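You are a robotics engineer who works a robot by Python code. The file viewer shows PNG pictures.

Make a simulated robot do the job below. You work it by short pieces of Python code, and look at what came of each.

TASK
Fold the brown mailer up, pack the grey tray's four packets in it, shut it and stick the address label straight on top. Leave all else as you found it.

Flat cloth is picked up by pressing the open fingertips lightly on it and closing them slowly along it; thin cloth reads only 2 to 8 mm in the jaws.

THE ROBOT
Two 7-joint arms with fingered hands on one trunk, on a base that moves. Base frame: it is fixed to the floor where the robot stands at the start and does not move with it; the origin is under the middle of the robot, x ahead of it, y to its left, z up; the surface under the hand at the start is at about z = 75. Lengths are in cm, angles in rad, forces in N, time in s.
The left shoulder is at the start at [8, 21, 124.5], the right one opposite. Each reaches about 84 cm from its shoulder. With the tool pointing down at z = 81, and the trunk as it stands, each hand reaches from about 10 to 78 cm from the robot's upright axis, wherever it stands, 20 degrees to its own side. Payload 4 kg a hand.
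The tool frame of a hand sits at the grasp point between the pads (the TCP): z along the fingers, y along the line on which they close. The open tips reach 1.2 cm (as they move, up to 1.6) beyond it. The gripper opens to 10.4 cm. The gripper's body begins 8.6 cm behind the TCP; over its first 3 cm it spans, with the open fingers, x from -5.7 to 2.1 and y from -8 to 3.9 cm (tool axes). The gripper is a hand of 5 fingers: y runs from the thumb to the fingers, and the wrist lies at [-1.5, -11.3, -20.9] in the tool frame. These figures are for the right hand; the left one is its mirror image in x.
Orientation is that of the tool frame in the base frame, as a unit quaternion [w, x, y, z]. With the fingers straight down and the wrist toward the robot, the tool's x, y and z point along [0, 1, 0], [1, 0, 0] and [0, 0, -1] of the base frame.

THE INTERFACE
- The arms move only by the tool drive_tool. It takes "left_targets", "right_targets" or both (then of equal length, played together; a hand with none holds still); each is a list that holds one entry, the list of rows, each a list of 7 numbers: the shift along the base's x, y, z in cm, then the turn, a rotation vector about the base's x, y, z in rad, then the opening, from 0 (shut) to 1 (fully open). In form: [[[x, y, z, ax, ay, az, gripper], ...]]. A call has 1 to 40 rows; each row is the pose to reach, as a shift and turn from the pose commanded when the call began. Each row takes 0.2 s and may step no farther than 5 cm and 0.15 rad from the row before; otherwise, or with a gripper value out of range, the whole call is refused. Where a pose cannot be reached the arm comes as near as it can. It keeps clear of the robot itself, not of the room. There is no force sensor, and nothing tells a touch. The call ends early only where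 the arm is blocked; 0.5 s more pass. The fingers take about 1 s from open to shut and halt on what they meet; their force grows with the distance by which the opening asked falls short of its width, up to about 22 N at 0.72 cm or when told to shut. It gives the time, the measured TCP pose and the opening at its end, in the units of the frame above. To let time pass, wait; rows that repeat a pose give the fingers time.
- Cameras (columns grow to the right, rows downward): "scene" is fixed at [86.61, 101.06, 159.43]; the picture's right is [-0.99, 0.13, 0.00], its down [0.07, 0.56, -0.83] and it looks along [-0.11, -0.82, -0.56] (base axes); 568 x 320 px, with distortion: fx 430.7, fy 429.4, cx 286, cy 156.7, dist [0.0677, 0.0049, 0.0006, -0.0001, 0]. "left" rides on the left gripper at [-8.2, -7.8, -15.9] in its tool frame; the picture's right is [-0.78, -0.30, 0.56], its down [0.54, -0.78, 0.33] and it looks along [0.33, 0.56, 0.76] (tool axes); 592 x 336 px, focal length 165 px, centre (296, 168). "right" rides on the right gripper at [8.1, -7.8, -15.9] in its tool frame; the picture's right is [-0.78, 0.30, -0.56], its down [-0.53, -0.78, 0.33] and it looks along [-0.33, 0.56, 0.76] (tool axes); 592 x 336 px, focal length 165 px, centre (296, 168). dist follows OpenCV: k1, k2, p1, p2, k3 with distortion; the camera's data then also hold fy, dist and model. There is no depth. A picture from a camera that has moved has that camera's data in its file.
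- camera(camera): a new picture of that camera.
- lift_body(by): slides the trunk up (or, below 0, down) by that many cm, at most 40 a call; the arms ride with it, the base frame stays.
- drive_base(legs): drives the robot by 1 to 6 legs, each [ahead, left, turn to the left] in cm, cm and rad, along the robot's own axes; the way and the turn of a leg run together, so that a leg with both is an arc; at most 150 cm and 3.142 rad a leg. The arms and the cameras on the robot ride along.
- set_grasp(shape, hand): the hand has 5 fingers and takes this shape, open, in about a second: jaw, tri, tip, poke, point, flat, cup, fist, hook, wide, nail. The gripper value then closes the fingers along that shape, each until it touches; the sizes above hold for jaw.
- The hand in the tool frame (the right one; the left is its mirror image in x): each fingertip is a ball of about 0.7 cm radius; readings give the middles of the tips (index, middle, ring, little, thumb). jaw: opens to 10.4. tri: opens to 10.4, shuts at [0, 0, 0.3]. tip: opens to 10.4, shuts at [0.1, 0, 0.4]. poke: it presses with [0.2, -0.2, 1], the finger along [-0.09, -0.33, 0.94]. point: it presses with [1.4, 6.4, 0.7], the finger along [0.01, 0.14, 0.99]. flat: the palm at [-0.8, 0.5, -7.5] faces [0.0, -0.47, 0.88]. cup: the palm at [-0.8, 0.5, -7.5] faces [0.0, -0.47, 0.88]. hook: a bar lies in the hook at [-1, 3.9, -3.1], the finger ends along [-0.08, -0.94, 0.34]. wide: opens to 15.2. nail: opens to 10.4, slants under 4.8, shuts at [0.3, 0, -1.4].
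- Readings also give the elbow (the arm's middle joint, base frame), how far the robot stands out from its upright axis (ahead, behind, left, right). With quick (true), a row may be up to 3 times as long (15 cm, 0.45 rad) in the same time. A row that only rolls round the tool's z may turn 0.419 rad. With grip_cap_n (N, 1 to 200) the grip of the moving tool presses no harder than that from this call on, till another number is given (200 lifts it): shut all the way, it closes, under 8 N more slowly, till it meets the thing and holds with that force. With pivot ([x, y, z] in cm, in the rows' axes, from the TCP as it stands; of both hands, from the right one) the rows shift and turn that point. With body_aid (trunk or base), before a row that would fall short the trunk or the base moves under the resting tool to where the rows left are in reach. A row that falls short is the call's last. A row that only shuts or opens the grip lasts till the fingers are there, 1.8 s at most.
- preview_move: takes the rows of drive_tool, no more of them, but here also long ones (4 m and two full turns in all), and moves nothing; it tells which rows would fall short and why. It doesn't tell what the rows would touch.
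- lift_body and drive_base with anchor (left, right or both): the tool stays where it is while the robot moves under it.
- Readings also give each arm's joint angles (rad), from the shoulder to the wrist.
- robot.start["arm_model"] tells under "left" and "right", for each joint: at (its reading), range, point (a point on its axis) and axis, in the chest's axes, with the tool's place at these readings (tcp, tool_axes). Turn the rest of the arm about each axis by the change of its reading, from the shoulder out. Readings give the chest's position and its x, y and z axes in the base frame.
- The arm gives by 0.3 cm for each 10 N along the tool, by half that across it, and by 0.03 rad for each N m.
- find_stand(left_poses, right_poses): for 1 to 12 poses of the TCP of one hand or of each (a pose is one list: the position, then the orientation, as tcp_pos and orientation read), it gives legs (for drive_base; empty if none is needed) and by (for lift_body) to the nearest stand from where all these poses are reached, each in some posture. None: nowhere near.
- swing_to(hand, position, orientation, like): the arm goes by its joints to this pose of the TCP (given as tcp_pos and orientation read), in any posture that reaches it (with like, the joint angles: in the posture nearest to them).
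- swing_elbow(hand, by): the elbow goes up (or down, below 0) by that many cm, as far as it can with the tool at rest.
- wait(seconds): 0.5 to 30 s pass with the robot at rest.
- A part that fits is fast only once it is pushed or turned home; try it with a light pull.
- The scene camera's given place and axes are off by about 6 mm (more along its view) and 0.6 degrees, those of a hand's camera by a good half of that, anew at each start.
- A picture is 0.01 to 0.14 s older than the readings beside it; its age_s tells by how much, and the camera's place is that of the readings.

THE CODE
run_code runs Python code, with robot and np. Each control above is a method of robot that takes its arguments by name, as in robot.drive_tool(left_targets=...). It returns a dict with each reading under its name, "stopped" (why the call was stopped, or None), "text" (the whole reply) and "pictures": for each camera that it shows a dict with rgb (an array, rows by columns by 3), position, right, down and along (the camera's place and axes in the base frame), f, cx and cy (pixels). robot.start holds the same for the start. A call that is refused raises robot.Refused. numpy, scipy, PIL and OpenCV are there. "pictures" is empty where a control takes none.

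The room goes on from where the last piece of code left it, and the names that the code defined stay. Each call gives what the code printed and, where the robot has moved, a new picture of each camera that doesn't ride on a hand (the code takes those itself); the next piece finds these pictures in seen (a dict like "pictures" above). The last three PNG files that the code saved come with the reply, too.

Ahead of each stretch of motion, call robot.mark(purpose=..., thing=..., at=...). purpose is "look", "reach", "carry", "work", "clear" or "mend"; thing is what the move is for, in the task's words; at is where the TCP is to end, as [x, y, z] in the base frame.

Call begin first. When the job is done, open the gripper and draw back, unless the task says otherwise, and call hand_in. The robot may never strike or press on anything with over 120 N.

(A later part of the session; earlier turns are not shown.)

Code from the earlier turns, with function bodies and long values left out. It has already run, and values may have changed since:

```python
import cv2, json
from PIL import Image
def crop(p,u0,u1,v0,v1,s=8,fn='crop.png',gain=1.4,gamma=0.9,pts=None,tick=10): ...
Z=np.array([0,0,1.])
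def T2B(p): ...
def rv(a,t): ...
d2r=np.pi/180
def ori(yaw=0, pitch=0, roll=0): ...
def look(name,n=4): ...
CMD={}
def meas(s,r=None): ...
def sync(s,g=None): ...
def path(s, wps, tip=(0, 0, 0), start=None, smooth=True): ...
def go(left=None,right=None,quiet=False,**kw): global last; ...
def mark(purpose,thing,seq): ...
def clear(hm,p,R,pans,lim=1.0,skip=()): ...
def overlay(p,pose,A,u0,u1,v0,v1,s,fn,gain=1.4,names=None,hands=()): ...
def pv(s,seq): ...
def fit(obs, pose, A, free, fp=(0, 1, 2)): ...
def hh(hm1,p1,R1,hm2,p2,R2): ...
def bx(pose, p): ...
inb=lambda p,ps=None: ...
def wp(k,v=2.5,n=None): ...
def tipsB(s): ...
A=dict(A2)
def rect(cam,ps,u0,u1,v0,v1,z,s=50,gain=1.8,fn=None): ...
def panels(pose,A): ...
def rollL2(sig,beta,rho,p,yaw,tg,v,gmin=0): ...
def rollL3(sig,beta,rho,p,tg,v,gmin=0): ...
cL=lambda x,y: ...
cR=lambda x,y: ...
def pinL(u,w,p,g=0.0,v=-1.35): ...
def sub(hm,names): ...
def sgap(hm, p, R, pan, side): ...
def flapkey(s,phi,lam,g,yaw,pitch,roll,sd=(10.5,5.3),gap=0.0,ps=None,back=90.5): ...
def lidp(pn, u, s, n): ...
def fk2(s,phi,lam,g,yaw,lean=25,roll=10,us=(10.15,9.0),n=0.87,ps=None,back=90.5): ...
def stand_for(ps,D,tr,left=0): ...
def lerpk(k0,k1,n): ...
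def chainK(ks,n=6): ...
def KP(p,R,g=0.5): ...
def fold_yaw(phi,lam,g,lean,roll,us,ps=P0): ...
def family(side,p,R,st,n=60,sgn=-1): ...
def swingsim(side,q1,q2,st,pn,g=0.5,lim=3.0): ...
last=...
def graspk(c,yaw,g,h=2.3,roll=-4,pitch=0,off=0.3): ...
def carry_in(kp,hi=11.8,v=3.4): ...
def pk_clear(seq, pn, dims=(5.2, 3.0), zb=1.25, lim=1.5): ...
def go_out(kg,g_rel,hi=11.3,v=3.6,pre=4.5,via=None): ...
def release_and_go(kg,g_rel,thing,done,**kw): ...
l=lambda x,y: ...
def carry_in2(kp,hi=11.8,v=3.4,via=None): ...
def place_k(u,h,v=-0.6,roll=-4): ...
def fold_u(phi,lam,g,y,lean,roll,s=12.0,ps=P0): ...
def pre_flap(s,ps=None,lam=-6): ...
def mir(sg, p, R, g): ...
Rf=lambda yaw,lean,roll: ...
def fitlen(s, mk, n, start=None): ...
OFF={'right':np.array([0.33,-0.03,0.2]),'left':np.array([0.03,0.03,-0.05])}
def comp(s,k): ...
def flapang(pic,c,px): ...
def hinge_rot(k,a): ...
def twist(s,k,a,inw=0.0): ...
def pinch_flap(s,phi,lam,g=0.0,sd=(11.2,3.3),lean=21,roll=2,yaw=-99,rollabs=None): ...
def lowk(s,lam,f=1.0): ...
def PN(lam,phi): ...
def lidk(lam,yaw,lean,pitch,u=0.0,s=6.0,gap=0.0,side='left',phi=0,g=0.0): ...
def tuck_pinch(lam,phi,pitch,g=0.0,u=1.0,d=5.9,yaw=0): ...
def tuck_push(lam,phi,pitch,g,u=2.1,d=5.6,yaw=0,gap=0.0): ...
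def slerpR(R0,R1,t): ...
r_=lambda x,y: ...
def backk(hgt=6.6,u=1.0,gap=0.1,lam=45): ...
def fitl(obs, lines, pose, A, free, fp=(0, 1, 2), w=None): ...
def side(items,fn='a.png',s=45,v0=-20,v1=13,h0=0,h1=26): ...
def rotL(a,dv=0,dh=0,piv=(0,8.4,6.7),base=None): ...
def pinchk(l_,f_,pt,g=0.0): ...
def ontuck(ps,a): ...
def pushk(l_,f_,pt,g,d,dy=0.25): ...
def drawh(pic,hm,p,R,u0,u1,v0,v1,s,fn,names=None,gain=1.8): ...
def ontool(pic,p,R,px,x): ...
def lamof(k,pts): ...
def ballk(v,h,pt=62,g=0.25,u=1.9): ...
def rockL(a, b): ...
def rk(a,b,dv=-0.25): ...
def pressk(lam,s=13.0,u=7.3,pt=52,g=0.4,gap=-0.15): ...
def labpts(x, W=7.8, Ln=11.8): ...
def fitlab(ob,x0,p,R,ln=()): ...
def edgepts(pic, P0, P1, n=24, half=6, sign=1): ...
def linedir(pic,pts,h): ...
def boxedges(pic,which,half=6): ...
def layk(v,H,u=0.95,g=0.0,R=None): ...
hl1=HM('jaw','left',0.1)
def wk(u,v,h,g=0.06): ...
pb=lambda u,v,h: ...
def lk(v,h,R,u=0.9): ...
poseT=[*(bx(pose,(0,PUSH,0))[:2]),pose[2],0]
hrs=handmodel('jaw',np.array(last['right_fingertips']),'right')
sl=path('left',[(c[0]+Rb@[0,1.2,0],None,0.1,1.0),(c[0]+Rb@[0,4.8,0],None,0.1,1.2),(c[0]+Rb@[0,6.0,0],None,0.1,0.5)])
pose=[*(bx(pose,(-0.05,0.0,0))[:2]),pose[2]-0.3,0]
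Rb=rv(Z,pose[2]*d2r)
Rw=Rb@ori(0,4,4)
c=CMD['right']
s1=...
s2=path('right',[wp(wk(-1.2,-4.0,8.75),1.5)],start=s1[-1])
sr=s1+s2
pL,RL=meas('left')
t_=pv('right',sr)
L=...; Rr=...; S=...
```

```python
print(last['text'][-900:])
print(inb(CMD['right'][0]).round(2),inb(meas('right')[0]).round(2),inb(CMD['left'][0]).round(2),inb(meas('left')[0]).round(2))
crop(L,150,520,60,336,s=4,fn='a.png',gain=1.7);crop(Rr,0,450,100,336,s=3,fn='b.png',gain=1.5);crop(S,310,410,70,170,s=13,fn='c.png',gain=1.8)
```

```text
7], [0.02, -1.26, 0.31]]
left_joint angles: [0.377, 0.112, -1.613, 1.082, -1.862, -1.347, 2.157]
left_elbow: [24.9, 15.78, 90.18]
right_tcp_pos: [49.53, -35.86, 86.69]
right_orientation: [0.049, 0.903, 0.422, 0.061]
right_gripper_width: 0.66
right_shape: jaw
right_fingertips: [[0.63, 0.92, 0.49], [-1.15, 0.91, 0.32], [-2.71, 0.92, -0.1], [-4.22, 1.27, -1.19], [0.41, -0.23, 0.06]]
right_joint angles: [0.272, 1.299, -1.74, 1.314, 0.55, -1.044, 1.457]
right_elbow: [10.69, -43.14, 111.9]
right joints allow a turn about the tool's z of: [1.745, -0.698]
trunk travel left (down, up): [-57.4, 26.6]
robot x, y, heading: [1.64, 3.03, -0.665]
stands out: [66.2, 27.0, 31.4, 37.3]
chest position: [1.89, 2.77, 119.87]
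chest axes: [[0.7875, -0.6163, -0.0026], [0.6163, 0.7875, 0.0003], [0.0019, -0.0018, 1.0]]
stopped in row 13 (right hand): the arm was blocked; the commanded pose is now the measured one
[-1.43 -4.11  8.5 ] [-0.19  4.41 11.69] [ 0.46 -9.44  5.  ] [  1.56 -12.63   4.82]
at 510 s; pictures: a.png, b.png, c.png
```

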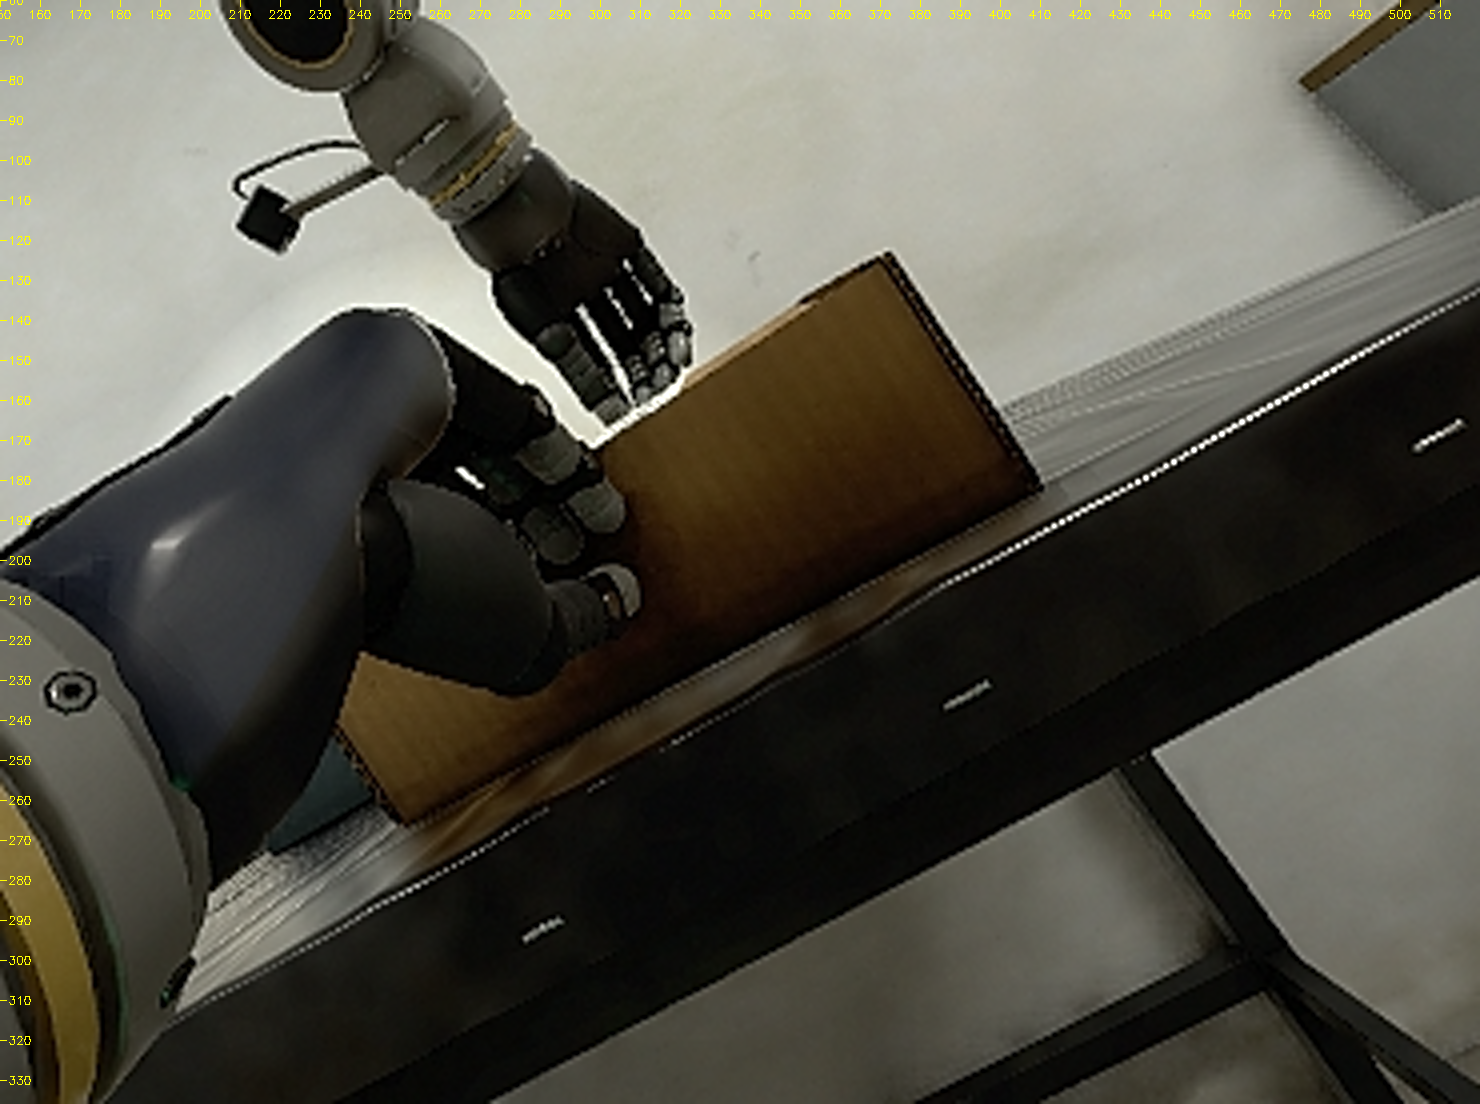

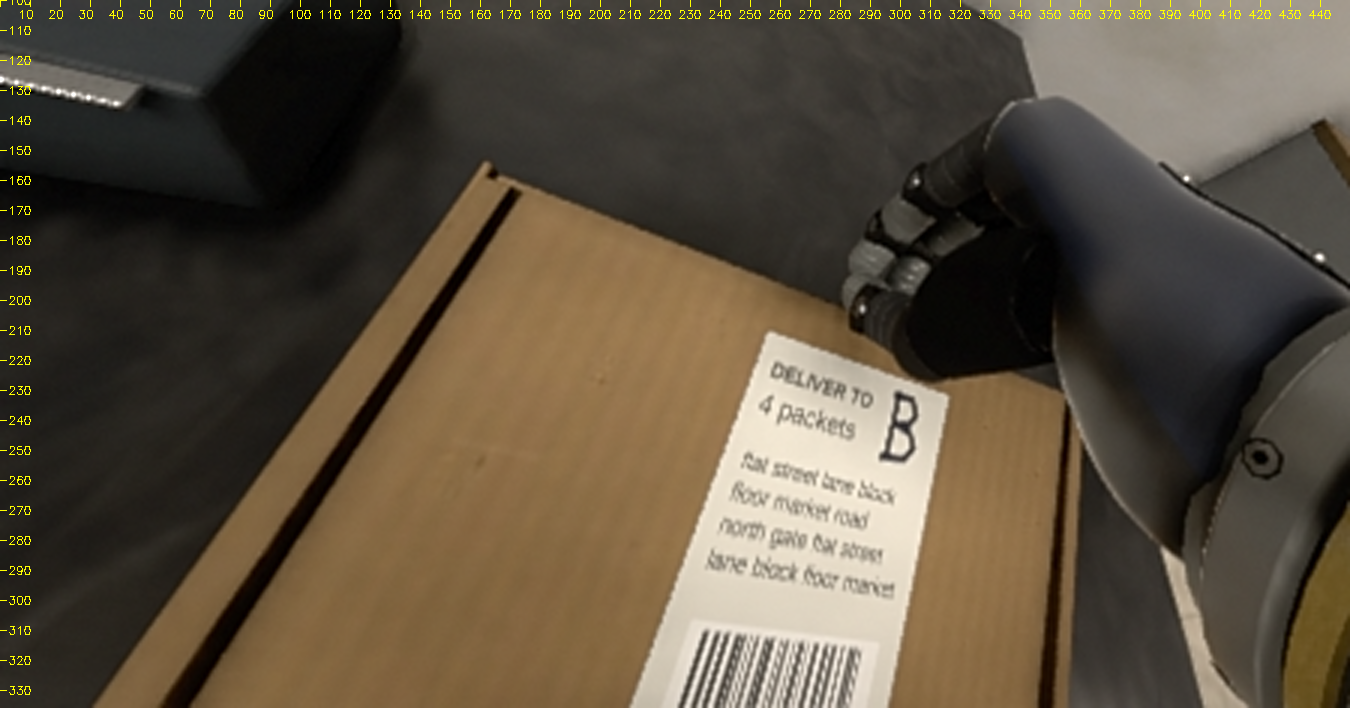

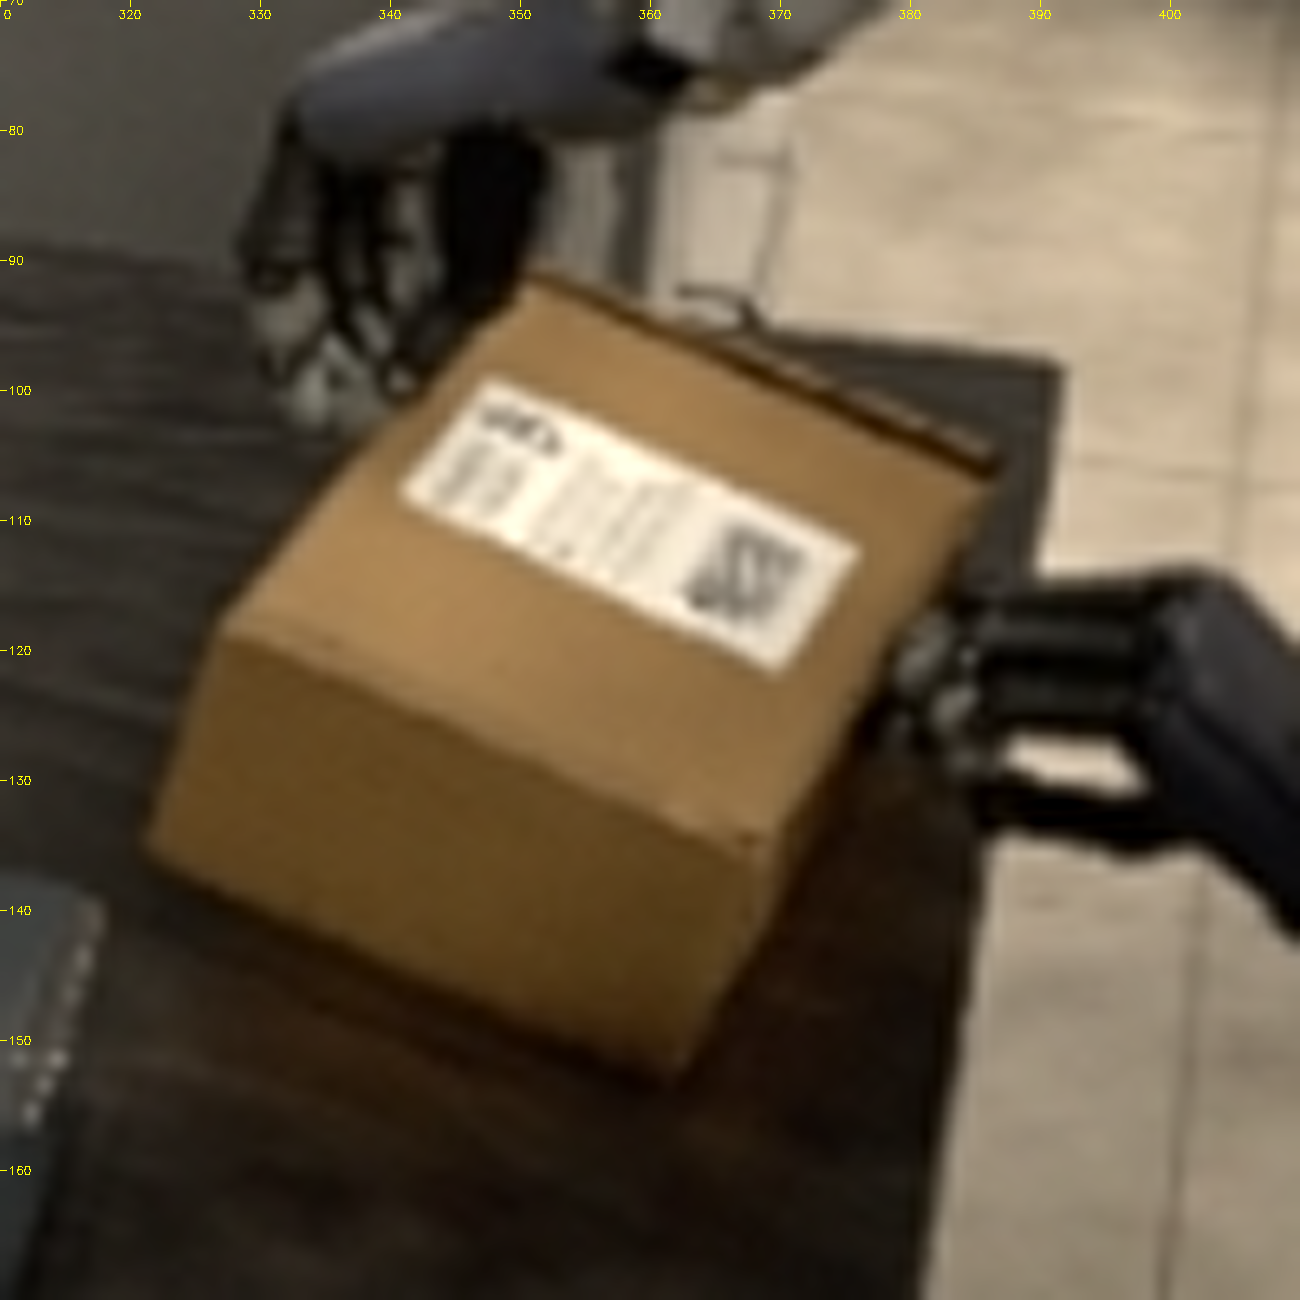

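```python
obs=[(Rr,'sL',(-19.8,7.75),(162.5,154)),(L,'sR',(19.8,-7.75),(372.5,123)),(L,'base',(12.2,-7.7),(411,182)),(L,'base',(-12.2,-7.7),(250,266.5)),(S,'base',(-12.2,-7.7),(362,153.2)),(S,'base',(-12.2,7.7),(321,135.5)),(S,'sL',(-19.8,-7.75),(369.5,135.3)),(S,'sL',(-19.8,7.75),(327,118.3)),(S,'sR',(19.8,-7.75),(387,105))]
p2,a2=fit(obs,list(pose)+[10,0],A,[],fp=(0,1,2,4))
sync('right');pose=list(p2[:4]);Rb=rv(Z,pose[2]*d2r)
pn_=panels(p2,{**A,'lid':90,'tuck':90});hg=inb(pn_['back'][0]@[0,15.33,0]+pn_['back'][1]);print('hinge',hg.round(2))
print(tipsB('right'),tipsB('left'))
```

```text
pose [-6.5   1.17 -9.73  0.   13.31  0.  ] {} res [ 0.3  2.   1.   4.   0.4  0.9  1.   1.6 -1.  -0.  -0.1 -0.5 -0.9  0.6
 -0.4 -0.9 -0.5 -0.3]
hinge [ 0.    5.41 11.17]
[[ 0.18  7.06 11.38]
 [ 1.95  6.8  11.42]
 [ 3.51  6.55 11.73]
 [ 5.11  6.54 12.75]
 [ 0.26  5.84 11.63]] [[  1.64 -10.37   5.74]
 [ -0.1  -10.39   5.56]
 [ -1.82 -10.3    6.06]
 [ -3.27 -11.15   6.67]
 [  0.89 -11.32   3.54]]
at 510 s; pictures: none, as the robot has not moved
```

```python
c=CMD['right']
sr=path('right',[(c[0]+Rb@[0,1.4,-1.3],None,0.06,0.8),(c[0]+Rb@[0,3.0,-2.6],None,0.06,0.9),(c[0]+Rb@[0,6.8,-2.4],None,0.06,1.3)])
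t_=pv('right',sr);print(len(sr),t_)
if t_.startswith('every'):
    mark('mend','brown mailer',sr)
    go(None,sr)
    L=look('left');Rr=look('right');S=look('scene')
    crop(L,150,520,60,336,s=4,fn='a.png',gain=1.7);rect(Rr,pose,-14,14,-10,12,8.0,s=46,gain=1.4,fn='b.png');overlay(S,pose,A,300,420,70,170,11,'c.png',1.6,names=['front','sL','sR'])
    print(tipsB('right'));print(tipsB('left'))
```

```text
8 every row is in reach
stopped: None t 512.2
left [-7.54 -8.74  5.16] y [0.11 0.37 0.92] z [ 0.25  0.89 -0.39] w 1.23 q [ 0.38  0.13 -1.6   1.08 -1.85 -1.32  2.17] elb [-43. -35.  15.]
right [-3.9  12.71  8.49] y [0.29 0.95 0.12] z [-0.03  0.13 -0.99] w 0.95 q [ 0.12  1.27 -1.72  0.94  0.66 -0.84  1.3 ] elb [ 13. -24.  36.]
left err [ 0.17 -2.16  0.16] 0.021 tips [[-0.6, 1.47, 0.45], [1.24, 2.14, 0.8], [2.66, 1.25, -0.03], [4.18, 1.51, -1.17], [0.02, -1.26, 0.31]]
right err [-0.26 -0.97 -0.8 ] 0.027 tips [[0.63, 0.92, 0.49], [-1.1, 0.98, 0.31], [-2.77, 1.14, 0.0], [-4.22, 1.27, -1.19], [-0.24, -2.83, 0.48]]
[[ 0.07 12.85  8.16]
 [ 1.8  12.69  8.22]
 [ 3.5  12.61  8.43]
 [ 5.01 12.43  9.52]
 [ 0.48  9.05  7.67]]
[[  1.36  -9.03   6.34]
 [ -0.41  -8.25   6.82]
 [ -1.94  -9.2    6.32]
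 [ -3.56  -9.98   7.  ]
 [  0.61 -10.15   3.88]]
at 512 s; pictures: scene, a.png, b.png, c.png
```

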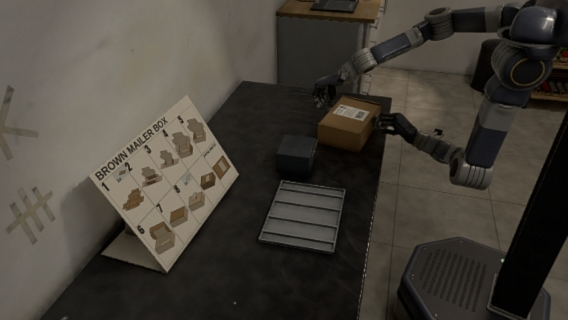

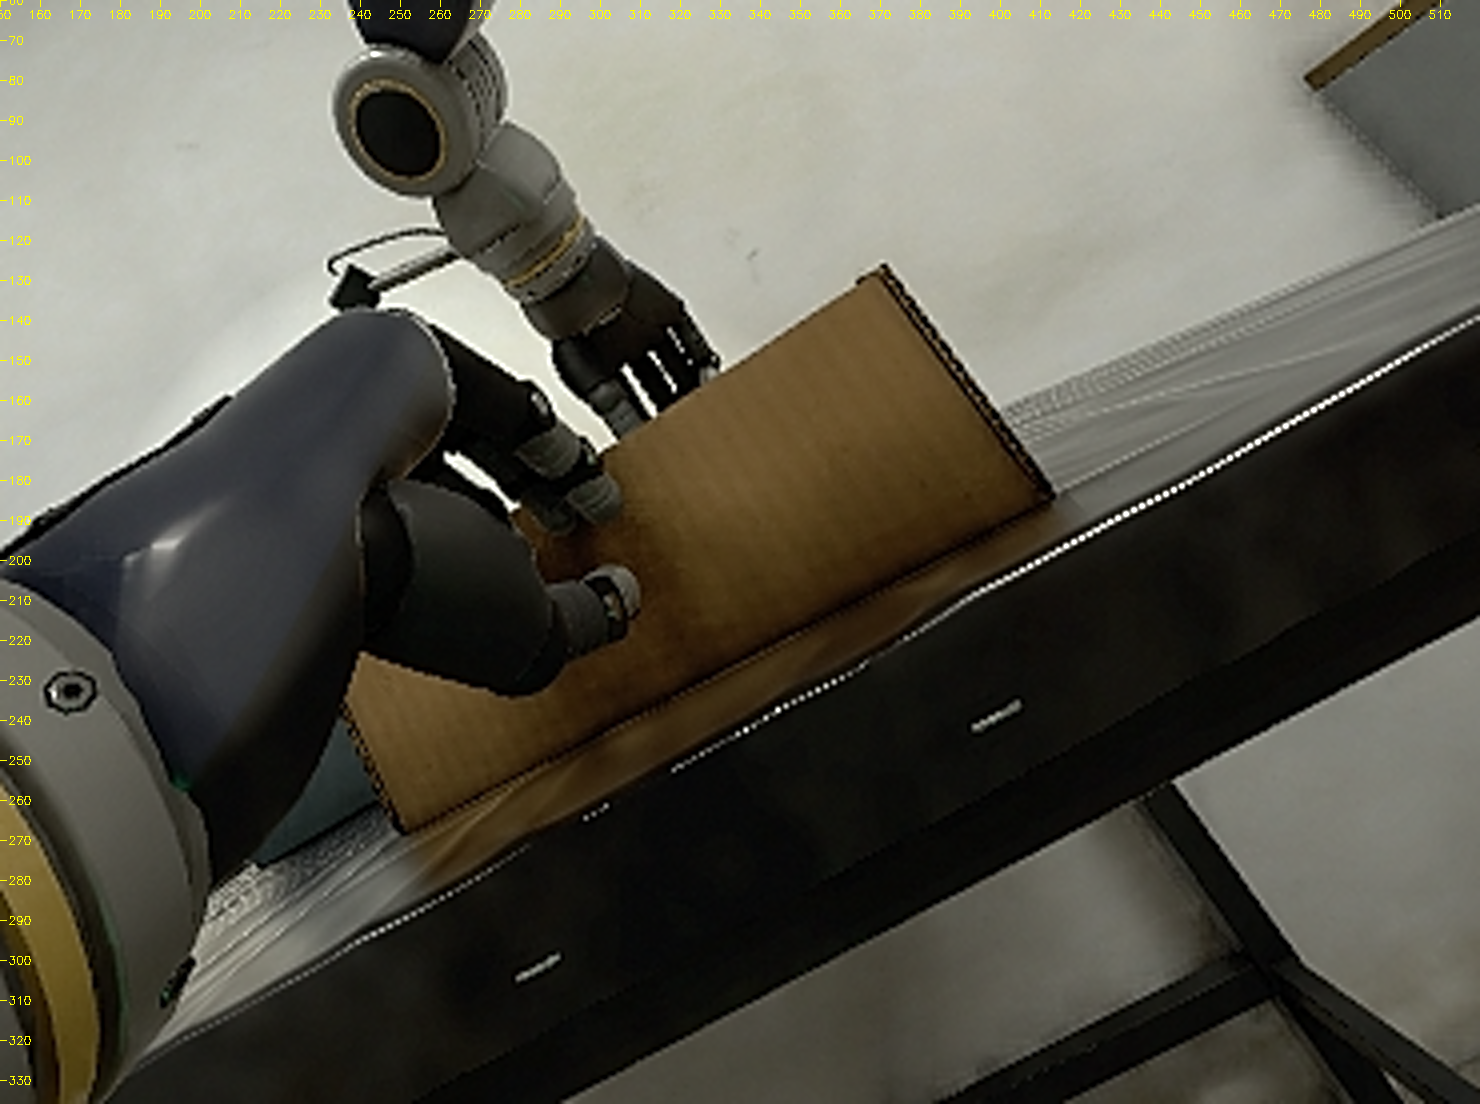

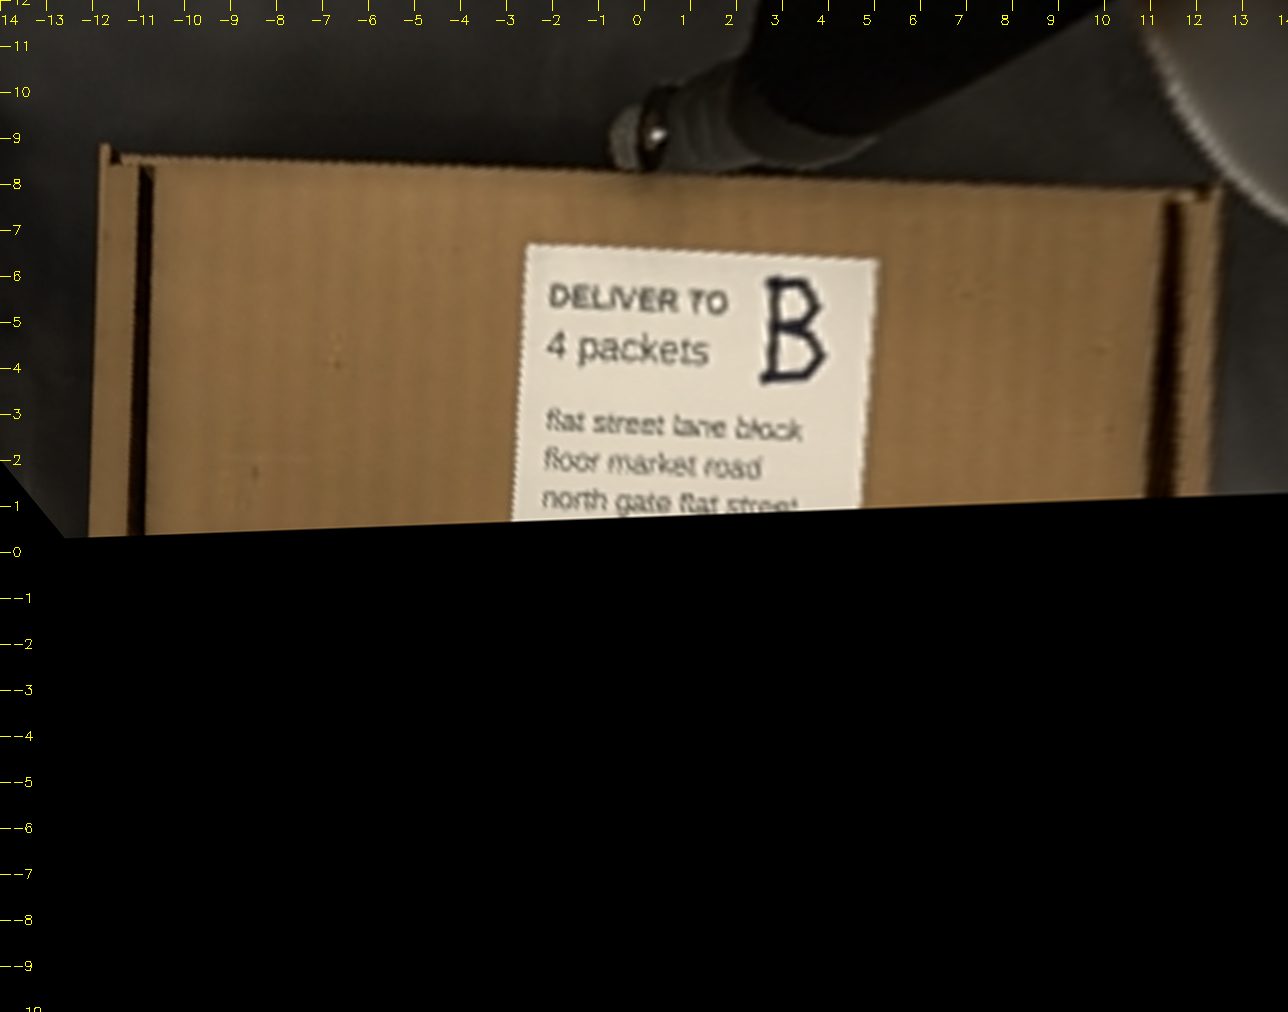

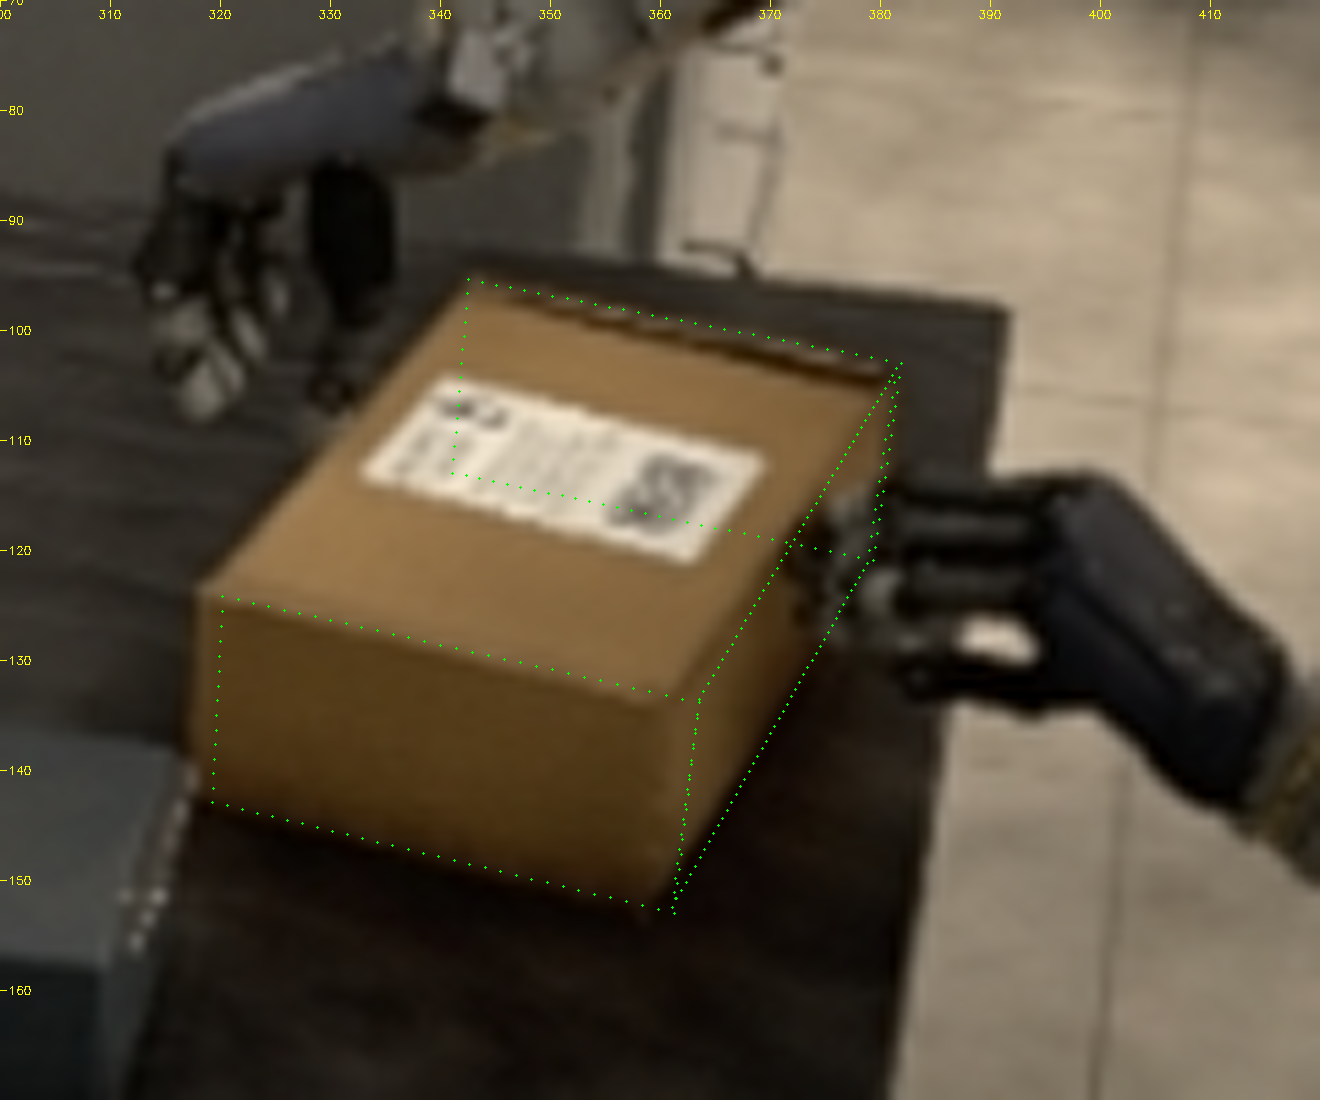

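```python
pR,RR_=meas('right');pL,RL=meas('left')
crop(Rr,250,330,185,250,s=16,fn='a.png',gain=2.2,gamma=0.6,pts=[T2B(pR+RR_@np.array(last['right_fingertips'][4]))])
crop(L,255,325,155,220,s=18,fn='b.png',gain=3,gamma=0.55,pts=[T2B(pL+RL@np.array(t)) for t in last['left_fingertips'][:3]])
crop(S,305,400,85,145,s=15,fn='c.png',gain=2.6,gamma=0.6,pts=[T2B(pR+RR_@np.array(last['right_fingertips'][4])),T2B(pL+RL@np.array(last['left_fingertips'][1]))])
print(last['text'])
```

```text
clock: 512.2
left_tcp_pos: [36.08, -27.28, 80.16]
left_orientation: [0.498, 0.751, 0.361, 0.239]
left_gripper_width: 1.23
left_shape: jaw
left_fingertips: [[-0.6, 1.47, 0.45], [1.24, 2.14, 0.8], [2.66, 1.25, -0.03], [4.18, 1.51, -1.17], [0.02, -1.26, 0.31]]
left_joint angles: [0.379, 0.131, -1.602, 1.084, -1.854, -1.325, 2.166]
left_elbow: [25.45, 15.19, 90.39]
right_tcp_pos: [54.48, -38.89, 83.49]
right_orientation: [0.038, 0.901, 0.428, 0.057]
right_gripper_width: 0.95
right_shape: jaw
right_fingertips: [[0.63, 0.92, 0.49], [-1.1, 0.98, 0.31], [-2.77, 1.14, 0.0], [-4.22, 1.27, -1.19], [-0.24, -2.83, 0.48]]
right_joint angles: [0.115, 1.271, -1.724, 0.937, 0.665, -0.841, 1.302]
right_elbow: [13.97, -39.94, 111.34]
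right joints allow a turn about the tool's z of: [1.047, -0.524]
trunk travel left (down, up): [-57.4, 26.6]
robot x, y, heading: [1.65, 3.03, -0.665]
stands out: [72.2, 27.0, 31.7, 33.2]
chest position: [2.0, 2.83, 119.92]
chest axes: [[0.7876, -0.6162, -0.0027], [0.6162, 0.7876, 0.0001], [0.002, -0.0017, 1.0]]
at 512 s; pictures: a.png, b.png, c.png
```

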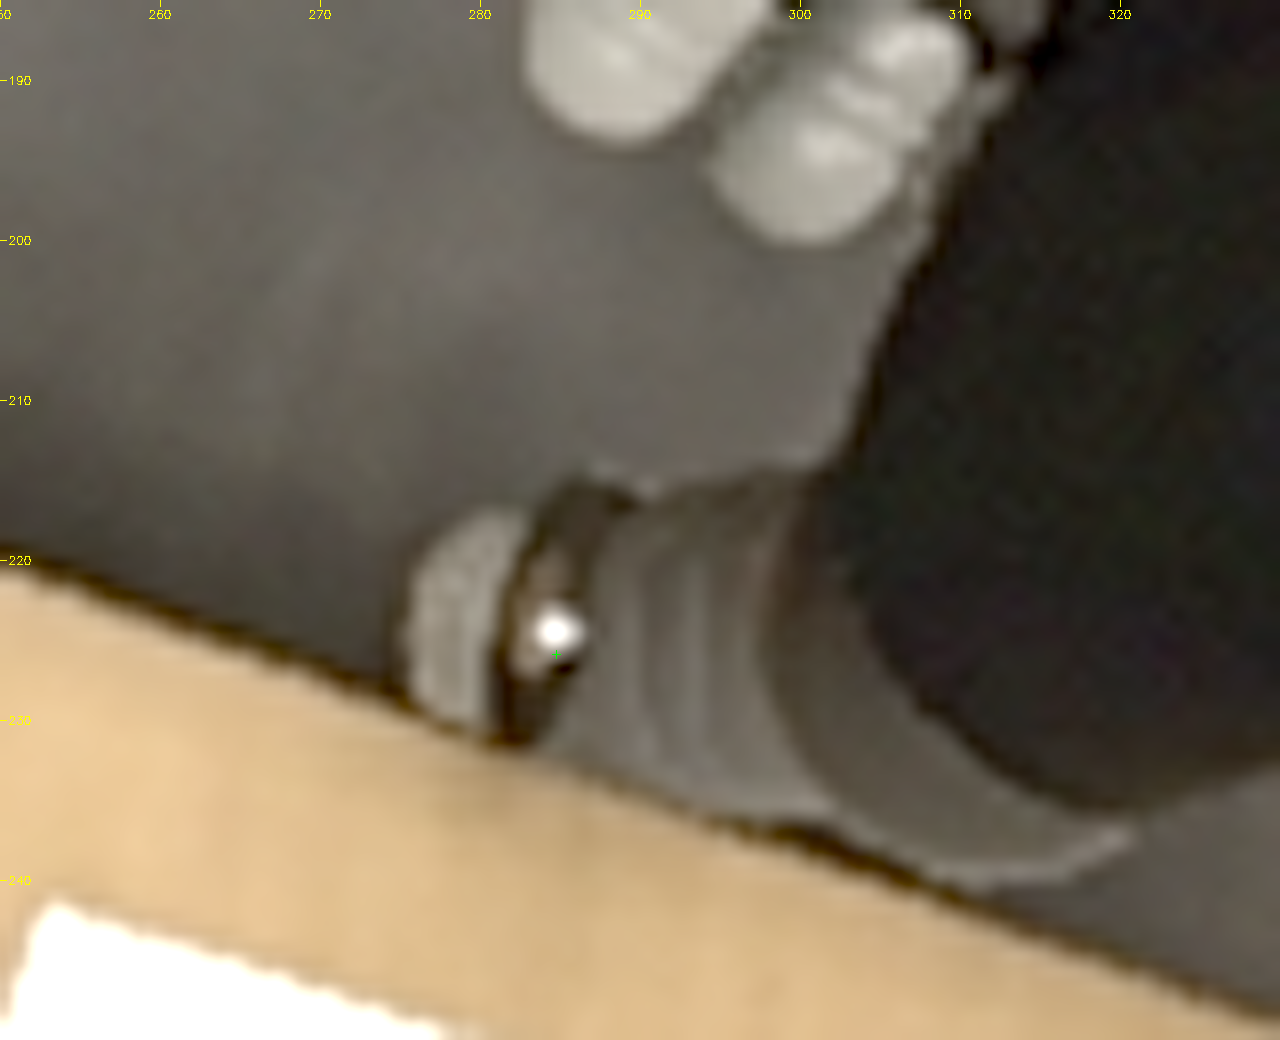

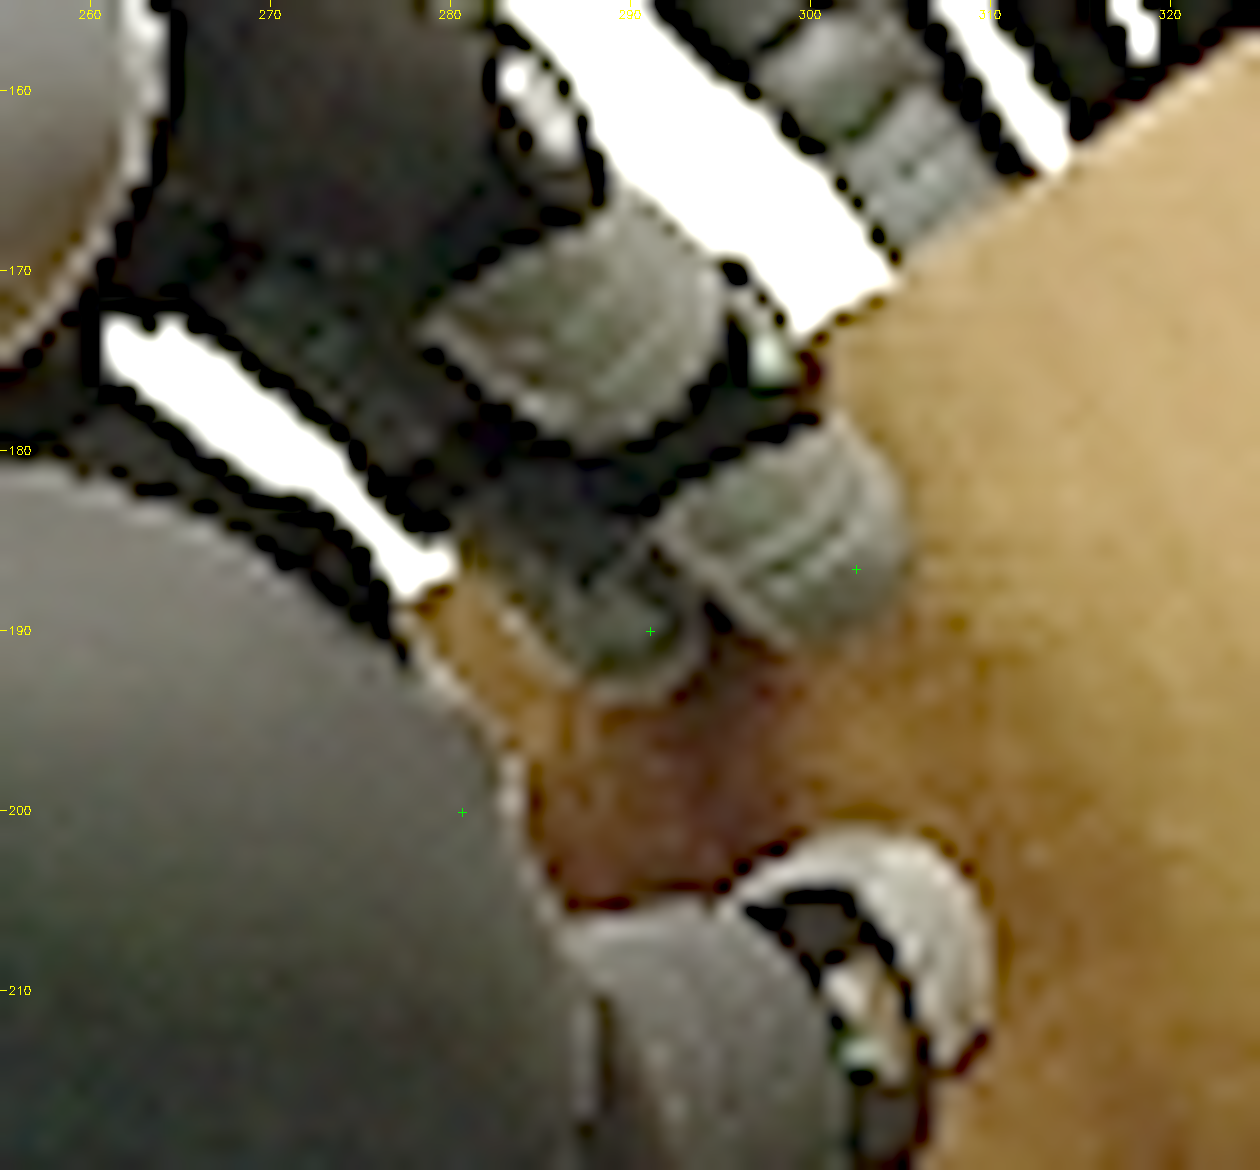

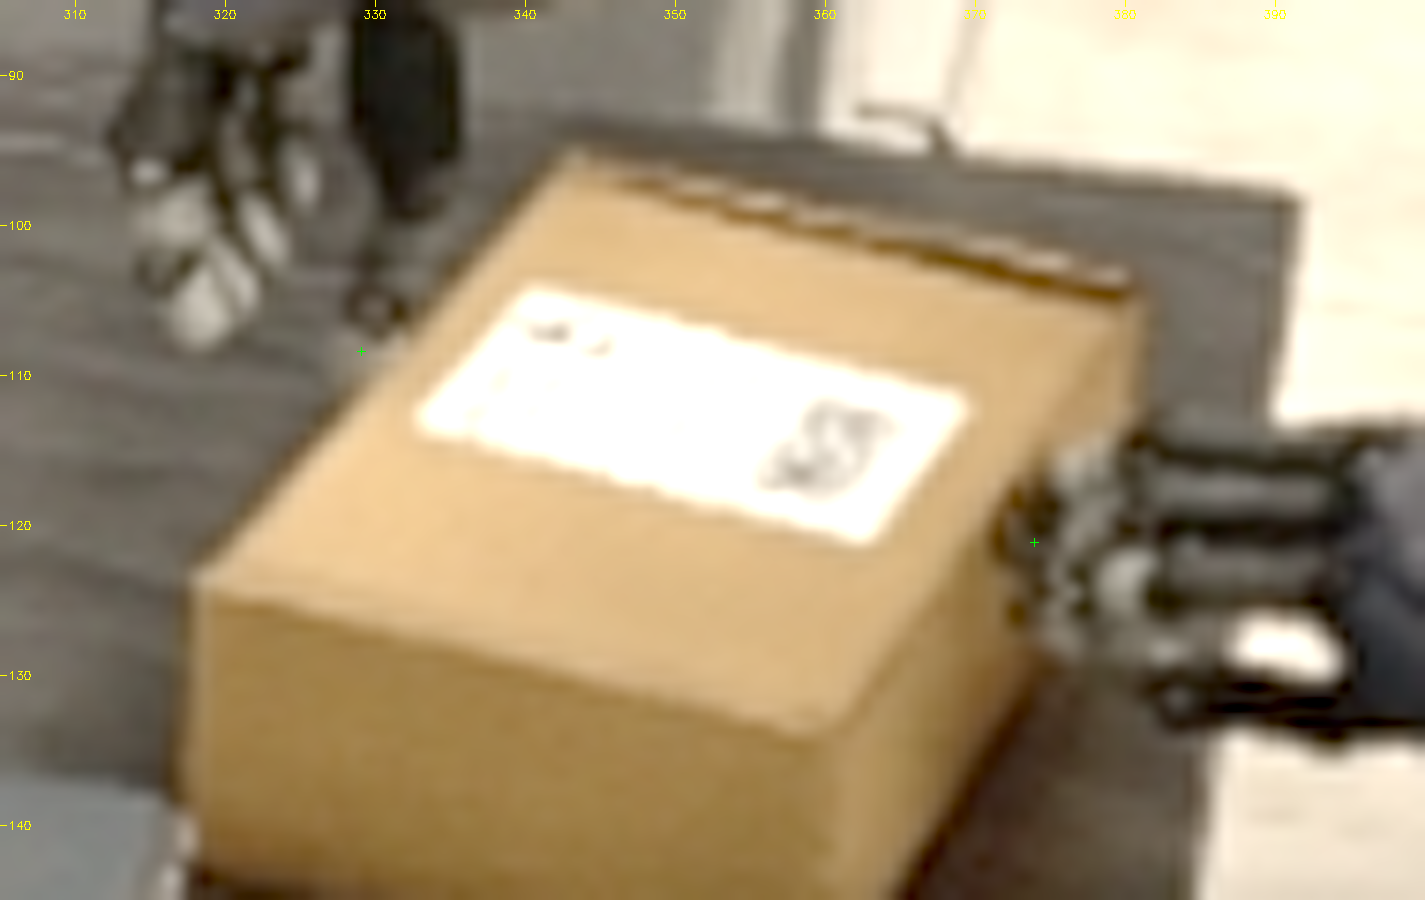

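```python
robot.mark(purpose='mend',thing='brown mailer',at=[float(x) for x in last['right_tcp_pos']])
last=robot.wait(seconds=2.0)
print(last['clock'],last['left_fingertips'],last['right_fingertips'],last['left_gripper_width'],last['right_gripper_width'])
print(tipsB('right'));print(tipsB('left'));print(meas('left')[0].round(2),meas('right')[0].round(2))
L=look('left');Rr=look('right');S=look('scene')
rect(Rr,pose,-14,14,-2,14,8.0,s=46,gain=1.4,fn='b.png');crop(S,305,400,85,160,s=14,fn='c.png',gain=2,gamma=0.7);
```

```text
514.2 [[-0.59, 1.32, 0.42], [1.09, 1.29, 0.32], [2.66, 1.25, -0.03], [4.18, 1.51, -1.17], [0.02, -1.26, 0.31]] [[0.63, 0.92, 0.49], [-1.1, 0.98, 0.31], [-2.77, 1.14, 0.0], [-4.22, 1.27, -1.19], [0.02, -1.21, 0.25]] 1.14 0.5
[[ 0.02 12.9   8.17]
 [ 1.75 12.73  8.24]
 [ 3.44 12.65  8.45]
 [ 4.96 12.46  9.54]
 [ 0.37 10.7   8.11]]
[[  1.37  -9.13   6.21]
 [ -0.31  -9.05   6.22]
 [ -1.91  -9.21   6.32]
 [ -3.52  -9.97   7.  ]
 [  0.64 -10.17   3.88]]
[-7.51 -8.76  5.16] [-3.95 12.76  8.5 ]
at 514 s; pictures: scene, b.png, c.png
```

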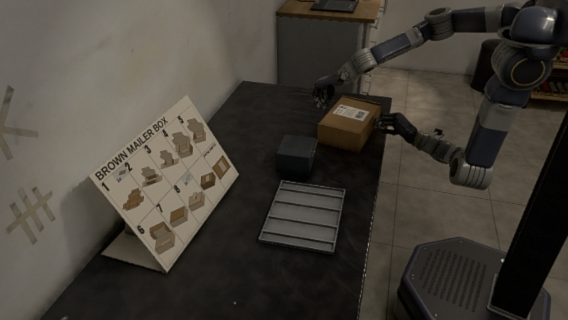

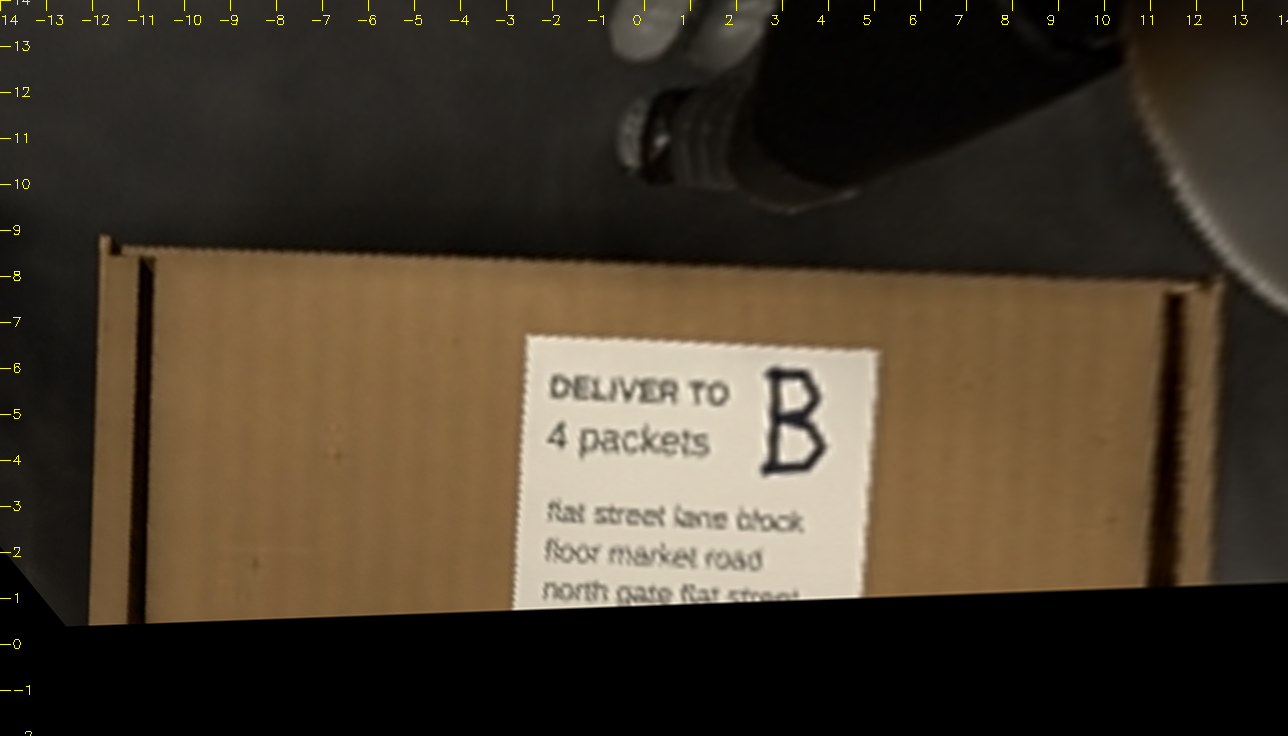

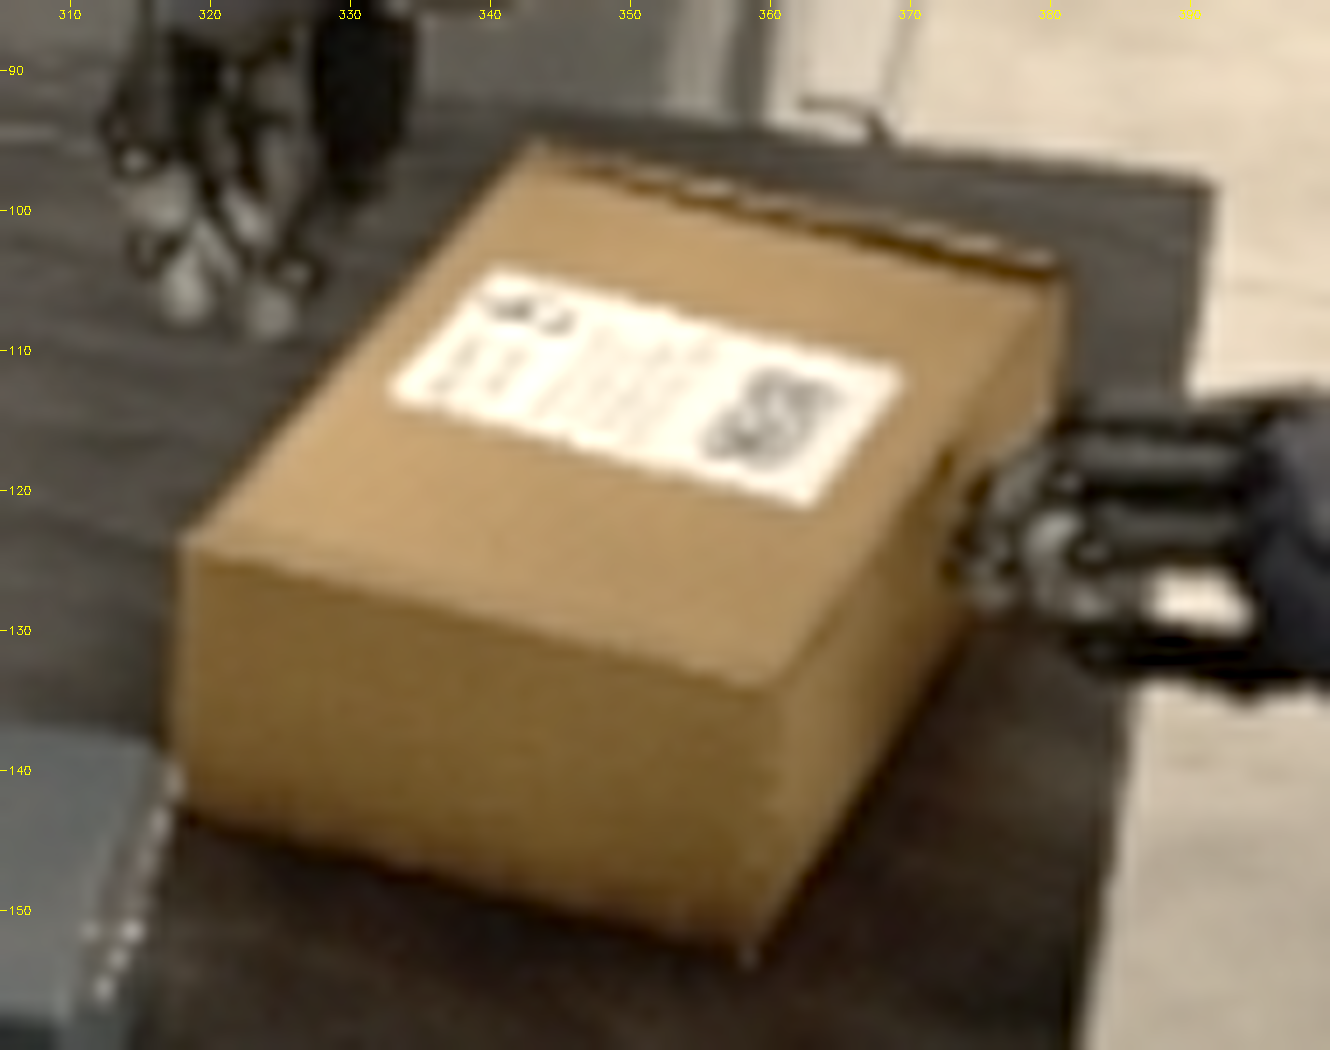

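```python
print({s:(CMD[s][0].round(2),CMD[s][2]) for s in CMD}, {s:meas(s)[0].round(2) for s in CMD})
pose=[-6.3,1.85,-11.6,0];Rb=rv(Z,pose[2]*d2r)
A=PN(90,90) if False else A
print(A)
L=look('left');Rr=look('right');S=look('scene')
Image.fromarray(np.clip(cv2.resize(S['rgb'].astype(np.float32),None,fx=2.5,fy=2.5,interpolation=cv2.INTER_CUBIC)*1.3,0,255).astype(np.uint8)).save('a.png')
_=rect(Rr,pose,-15,15,-11,11,8.0,40,1.6,'b.png')
_=rect(S,pose,-15,15,-11,11,8.0,40,1.6,'c.png')
print(tipsB('right'),tipsB('left'))
```

```text
{'left': (array([-7.71, -6.58,  5.  ]), 0.1), 'right': (array([-3.64, 13.68,  9.29]), 0.06)} {'left': array([-7.51, -8.76,  5.16]), 'right': array([-3.95, 12.76,  8.5 ])}
{'front': 89.5, 'back': 90, 'lid': 90, 'tuck': 90, 'eFR': 90, 'eFL': 90, 'eBR': 90, 'eBL': 90, 'dR': 90, 'dL': 90, 'sR': 90, 'sL': 90, 'tR': 90, 'tL': 90, 'iR': 90, 'iL': 90}
[[-0.46 12.19  8.17]
 [ 1.28 12.08  8.24]
 [ 2.97 12.06  8.45]
 [ 4.49 11.91  9.54]
 [-0.03 10.    8.11]] [[  1.61  -9.79   6.21]
 [ -0.07  -9.76   6.22]
 [ -1.66  -9.97   6.32]
 [ -3.25 -10.79   7.  ]
 [  0.92 -10.84   3.88]]
at 514 s; pictures: a.png, b.png, c.png
```

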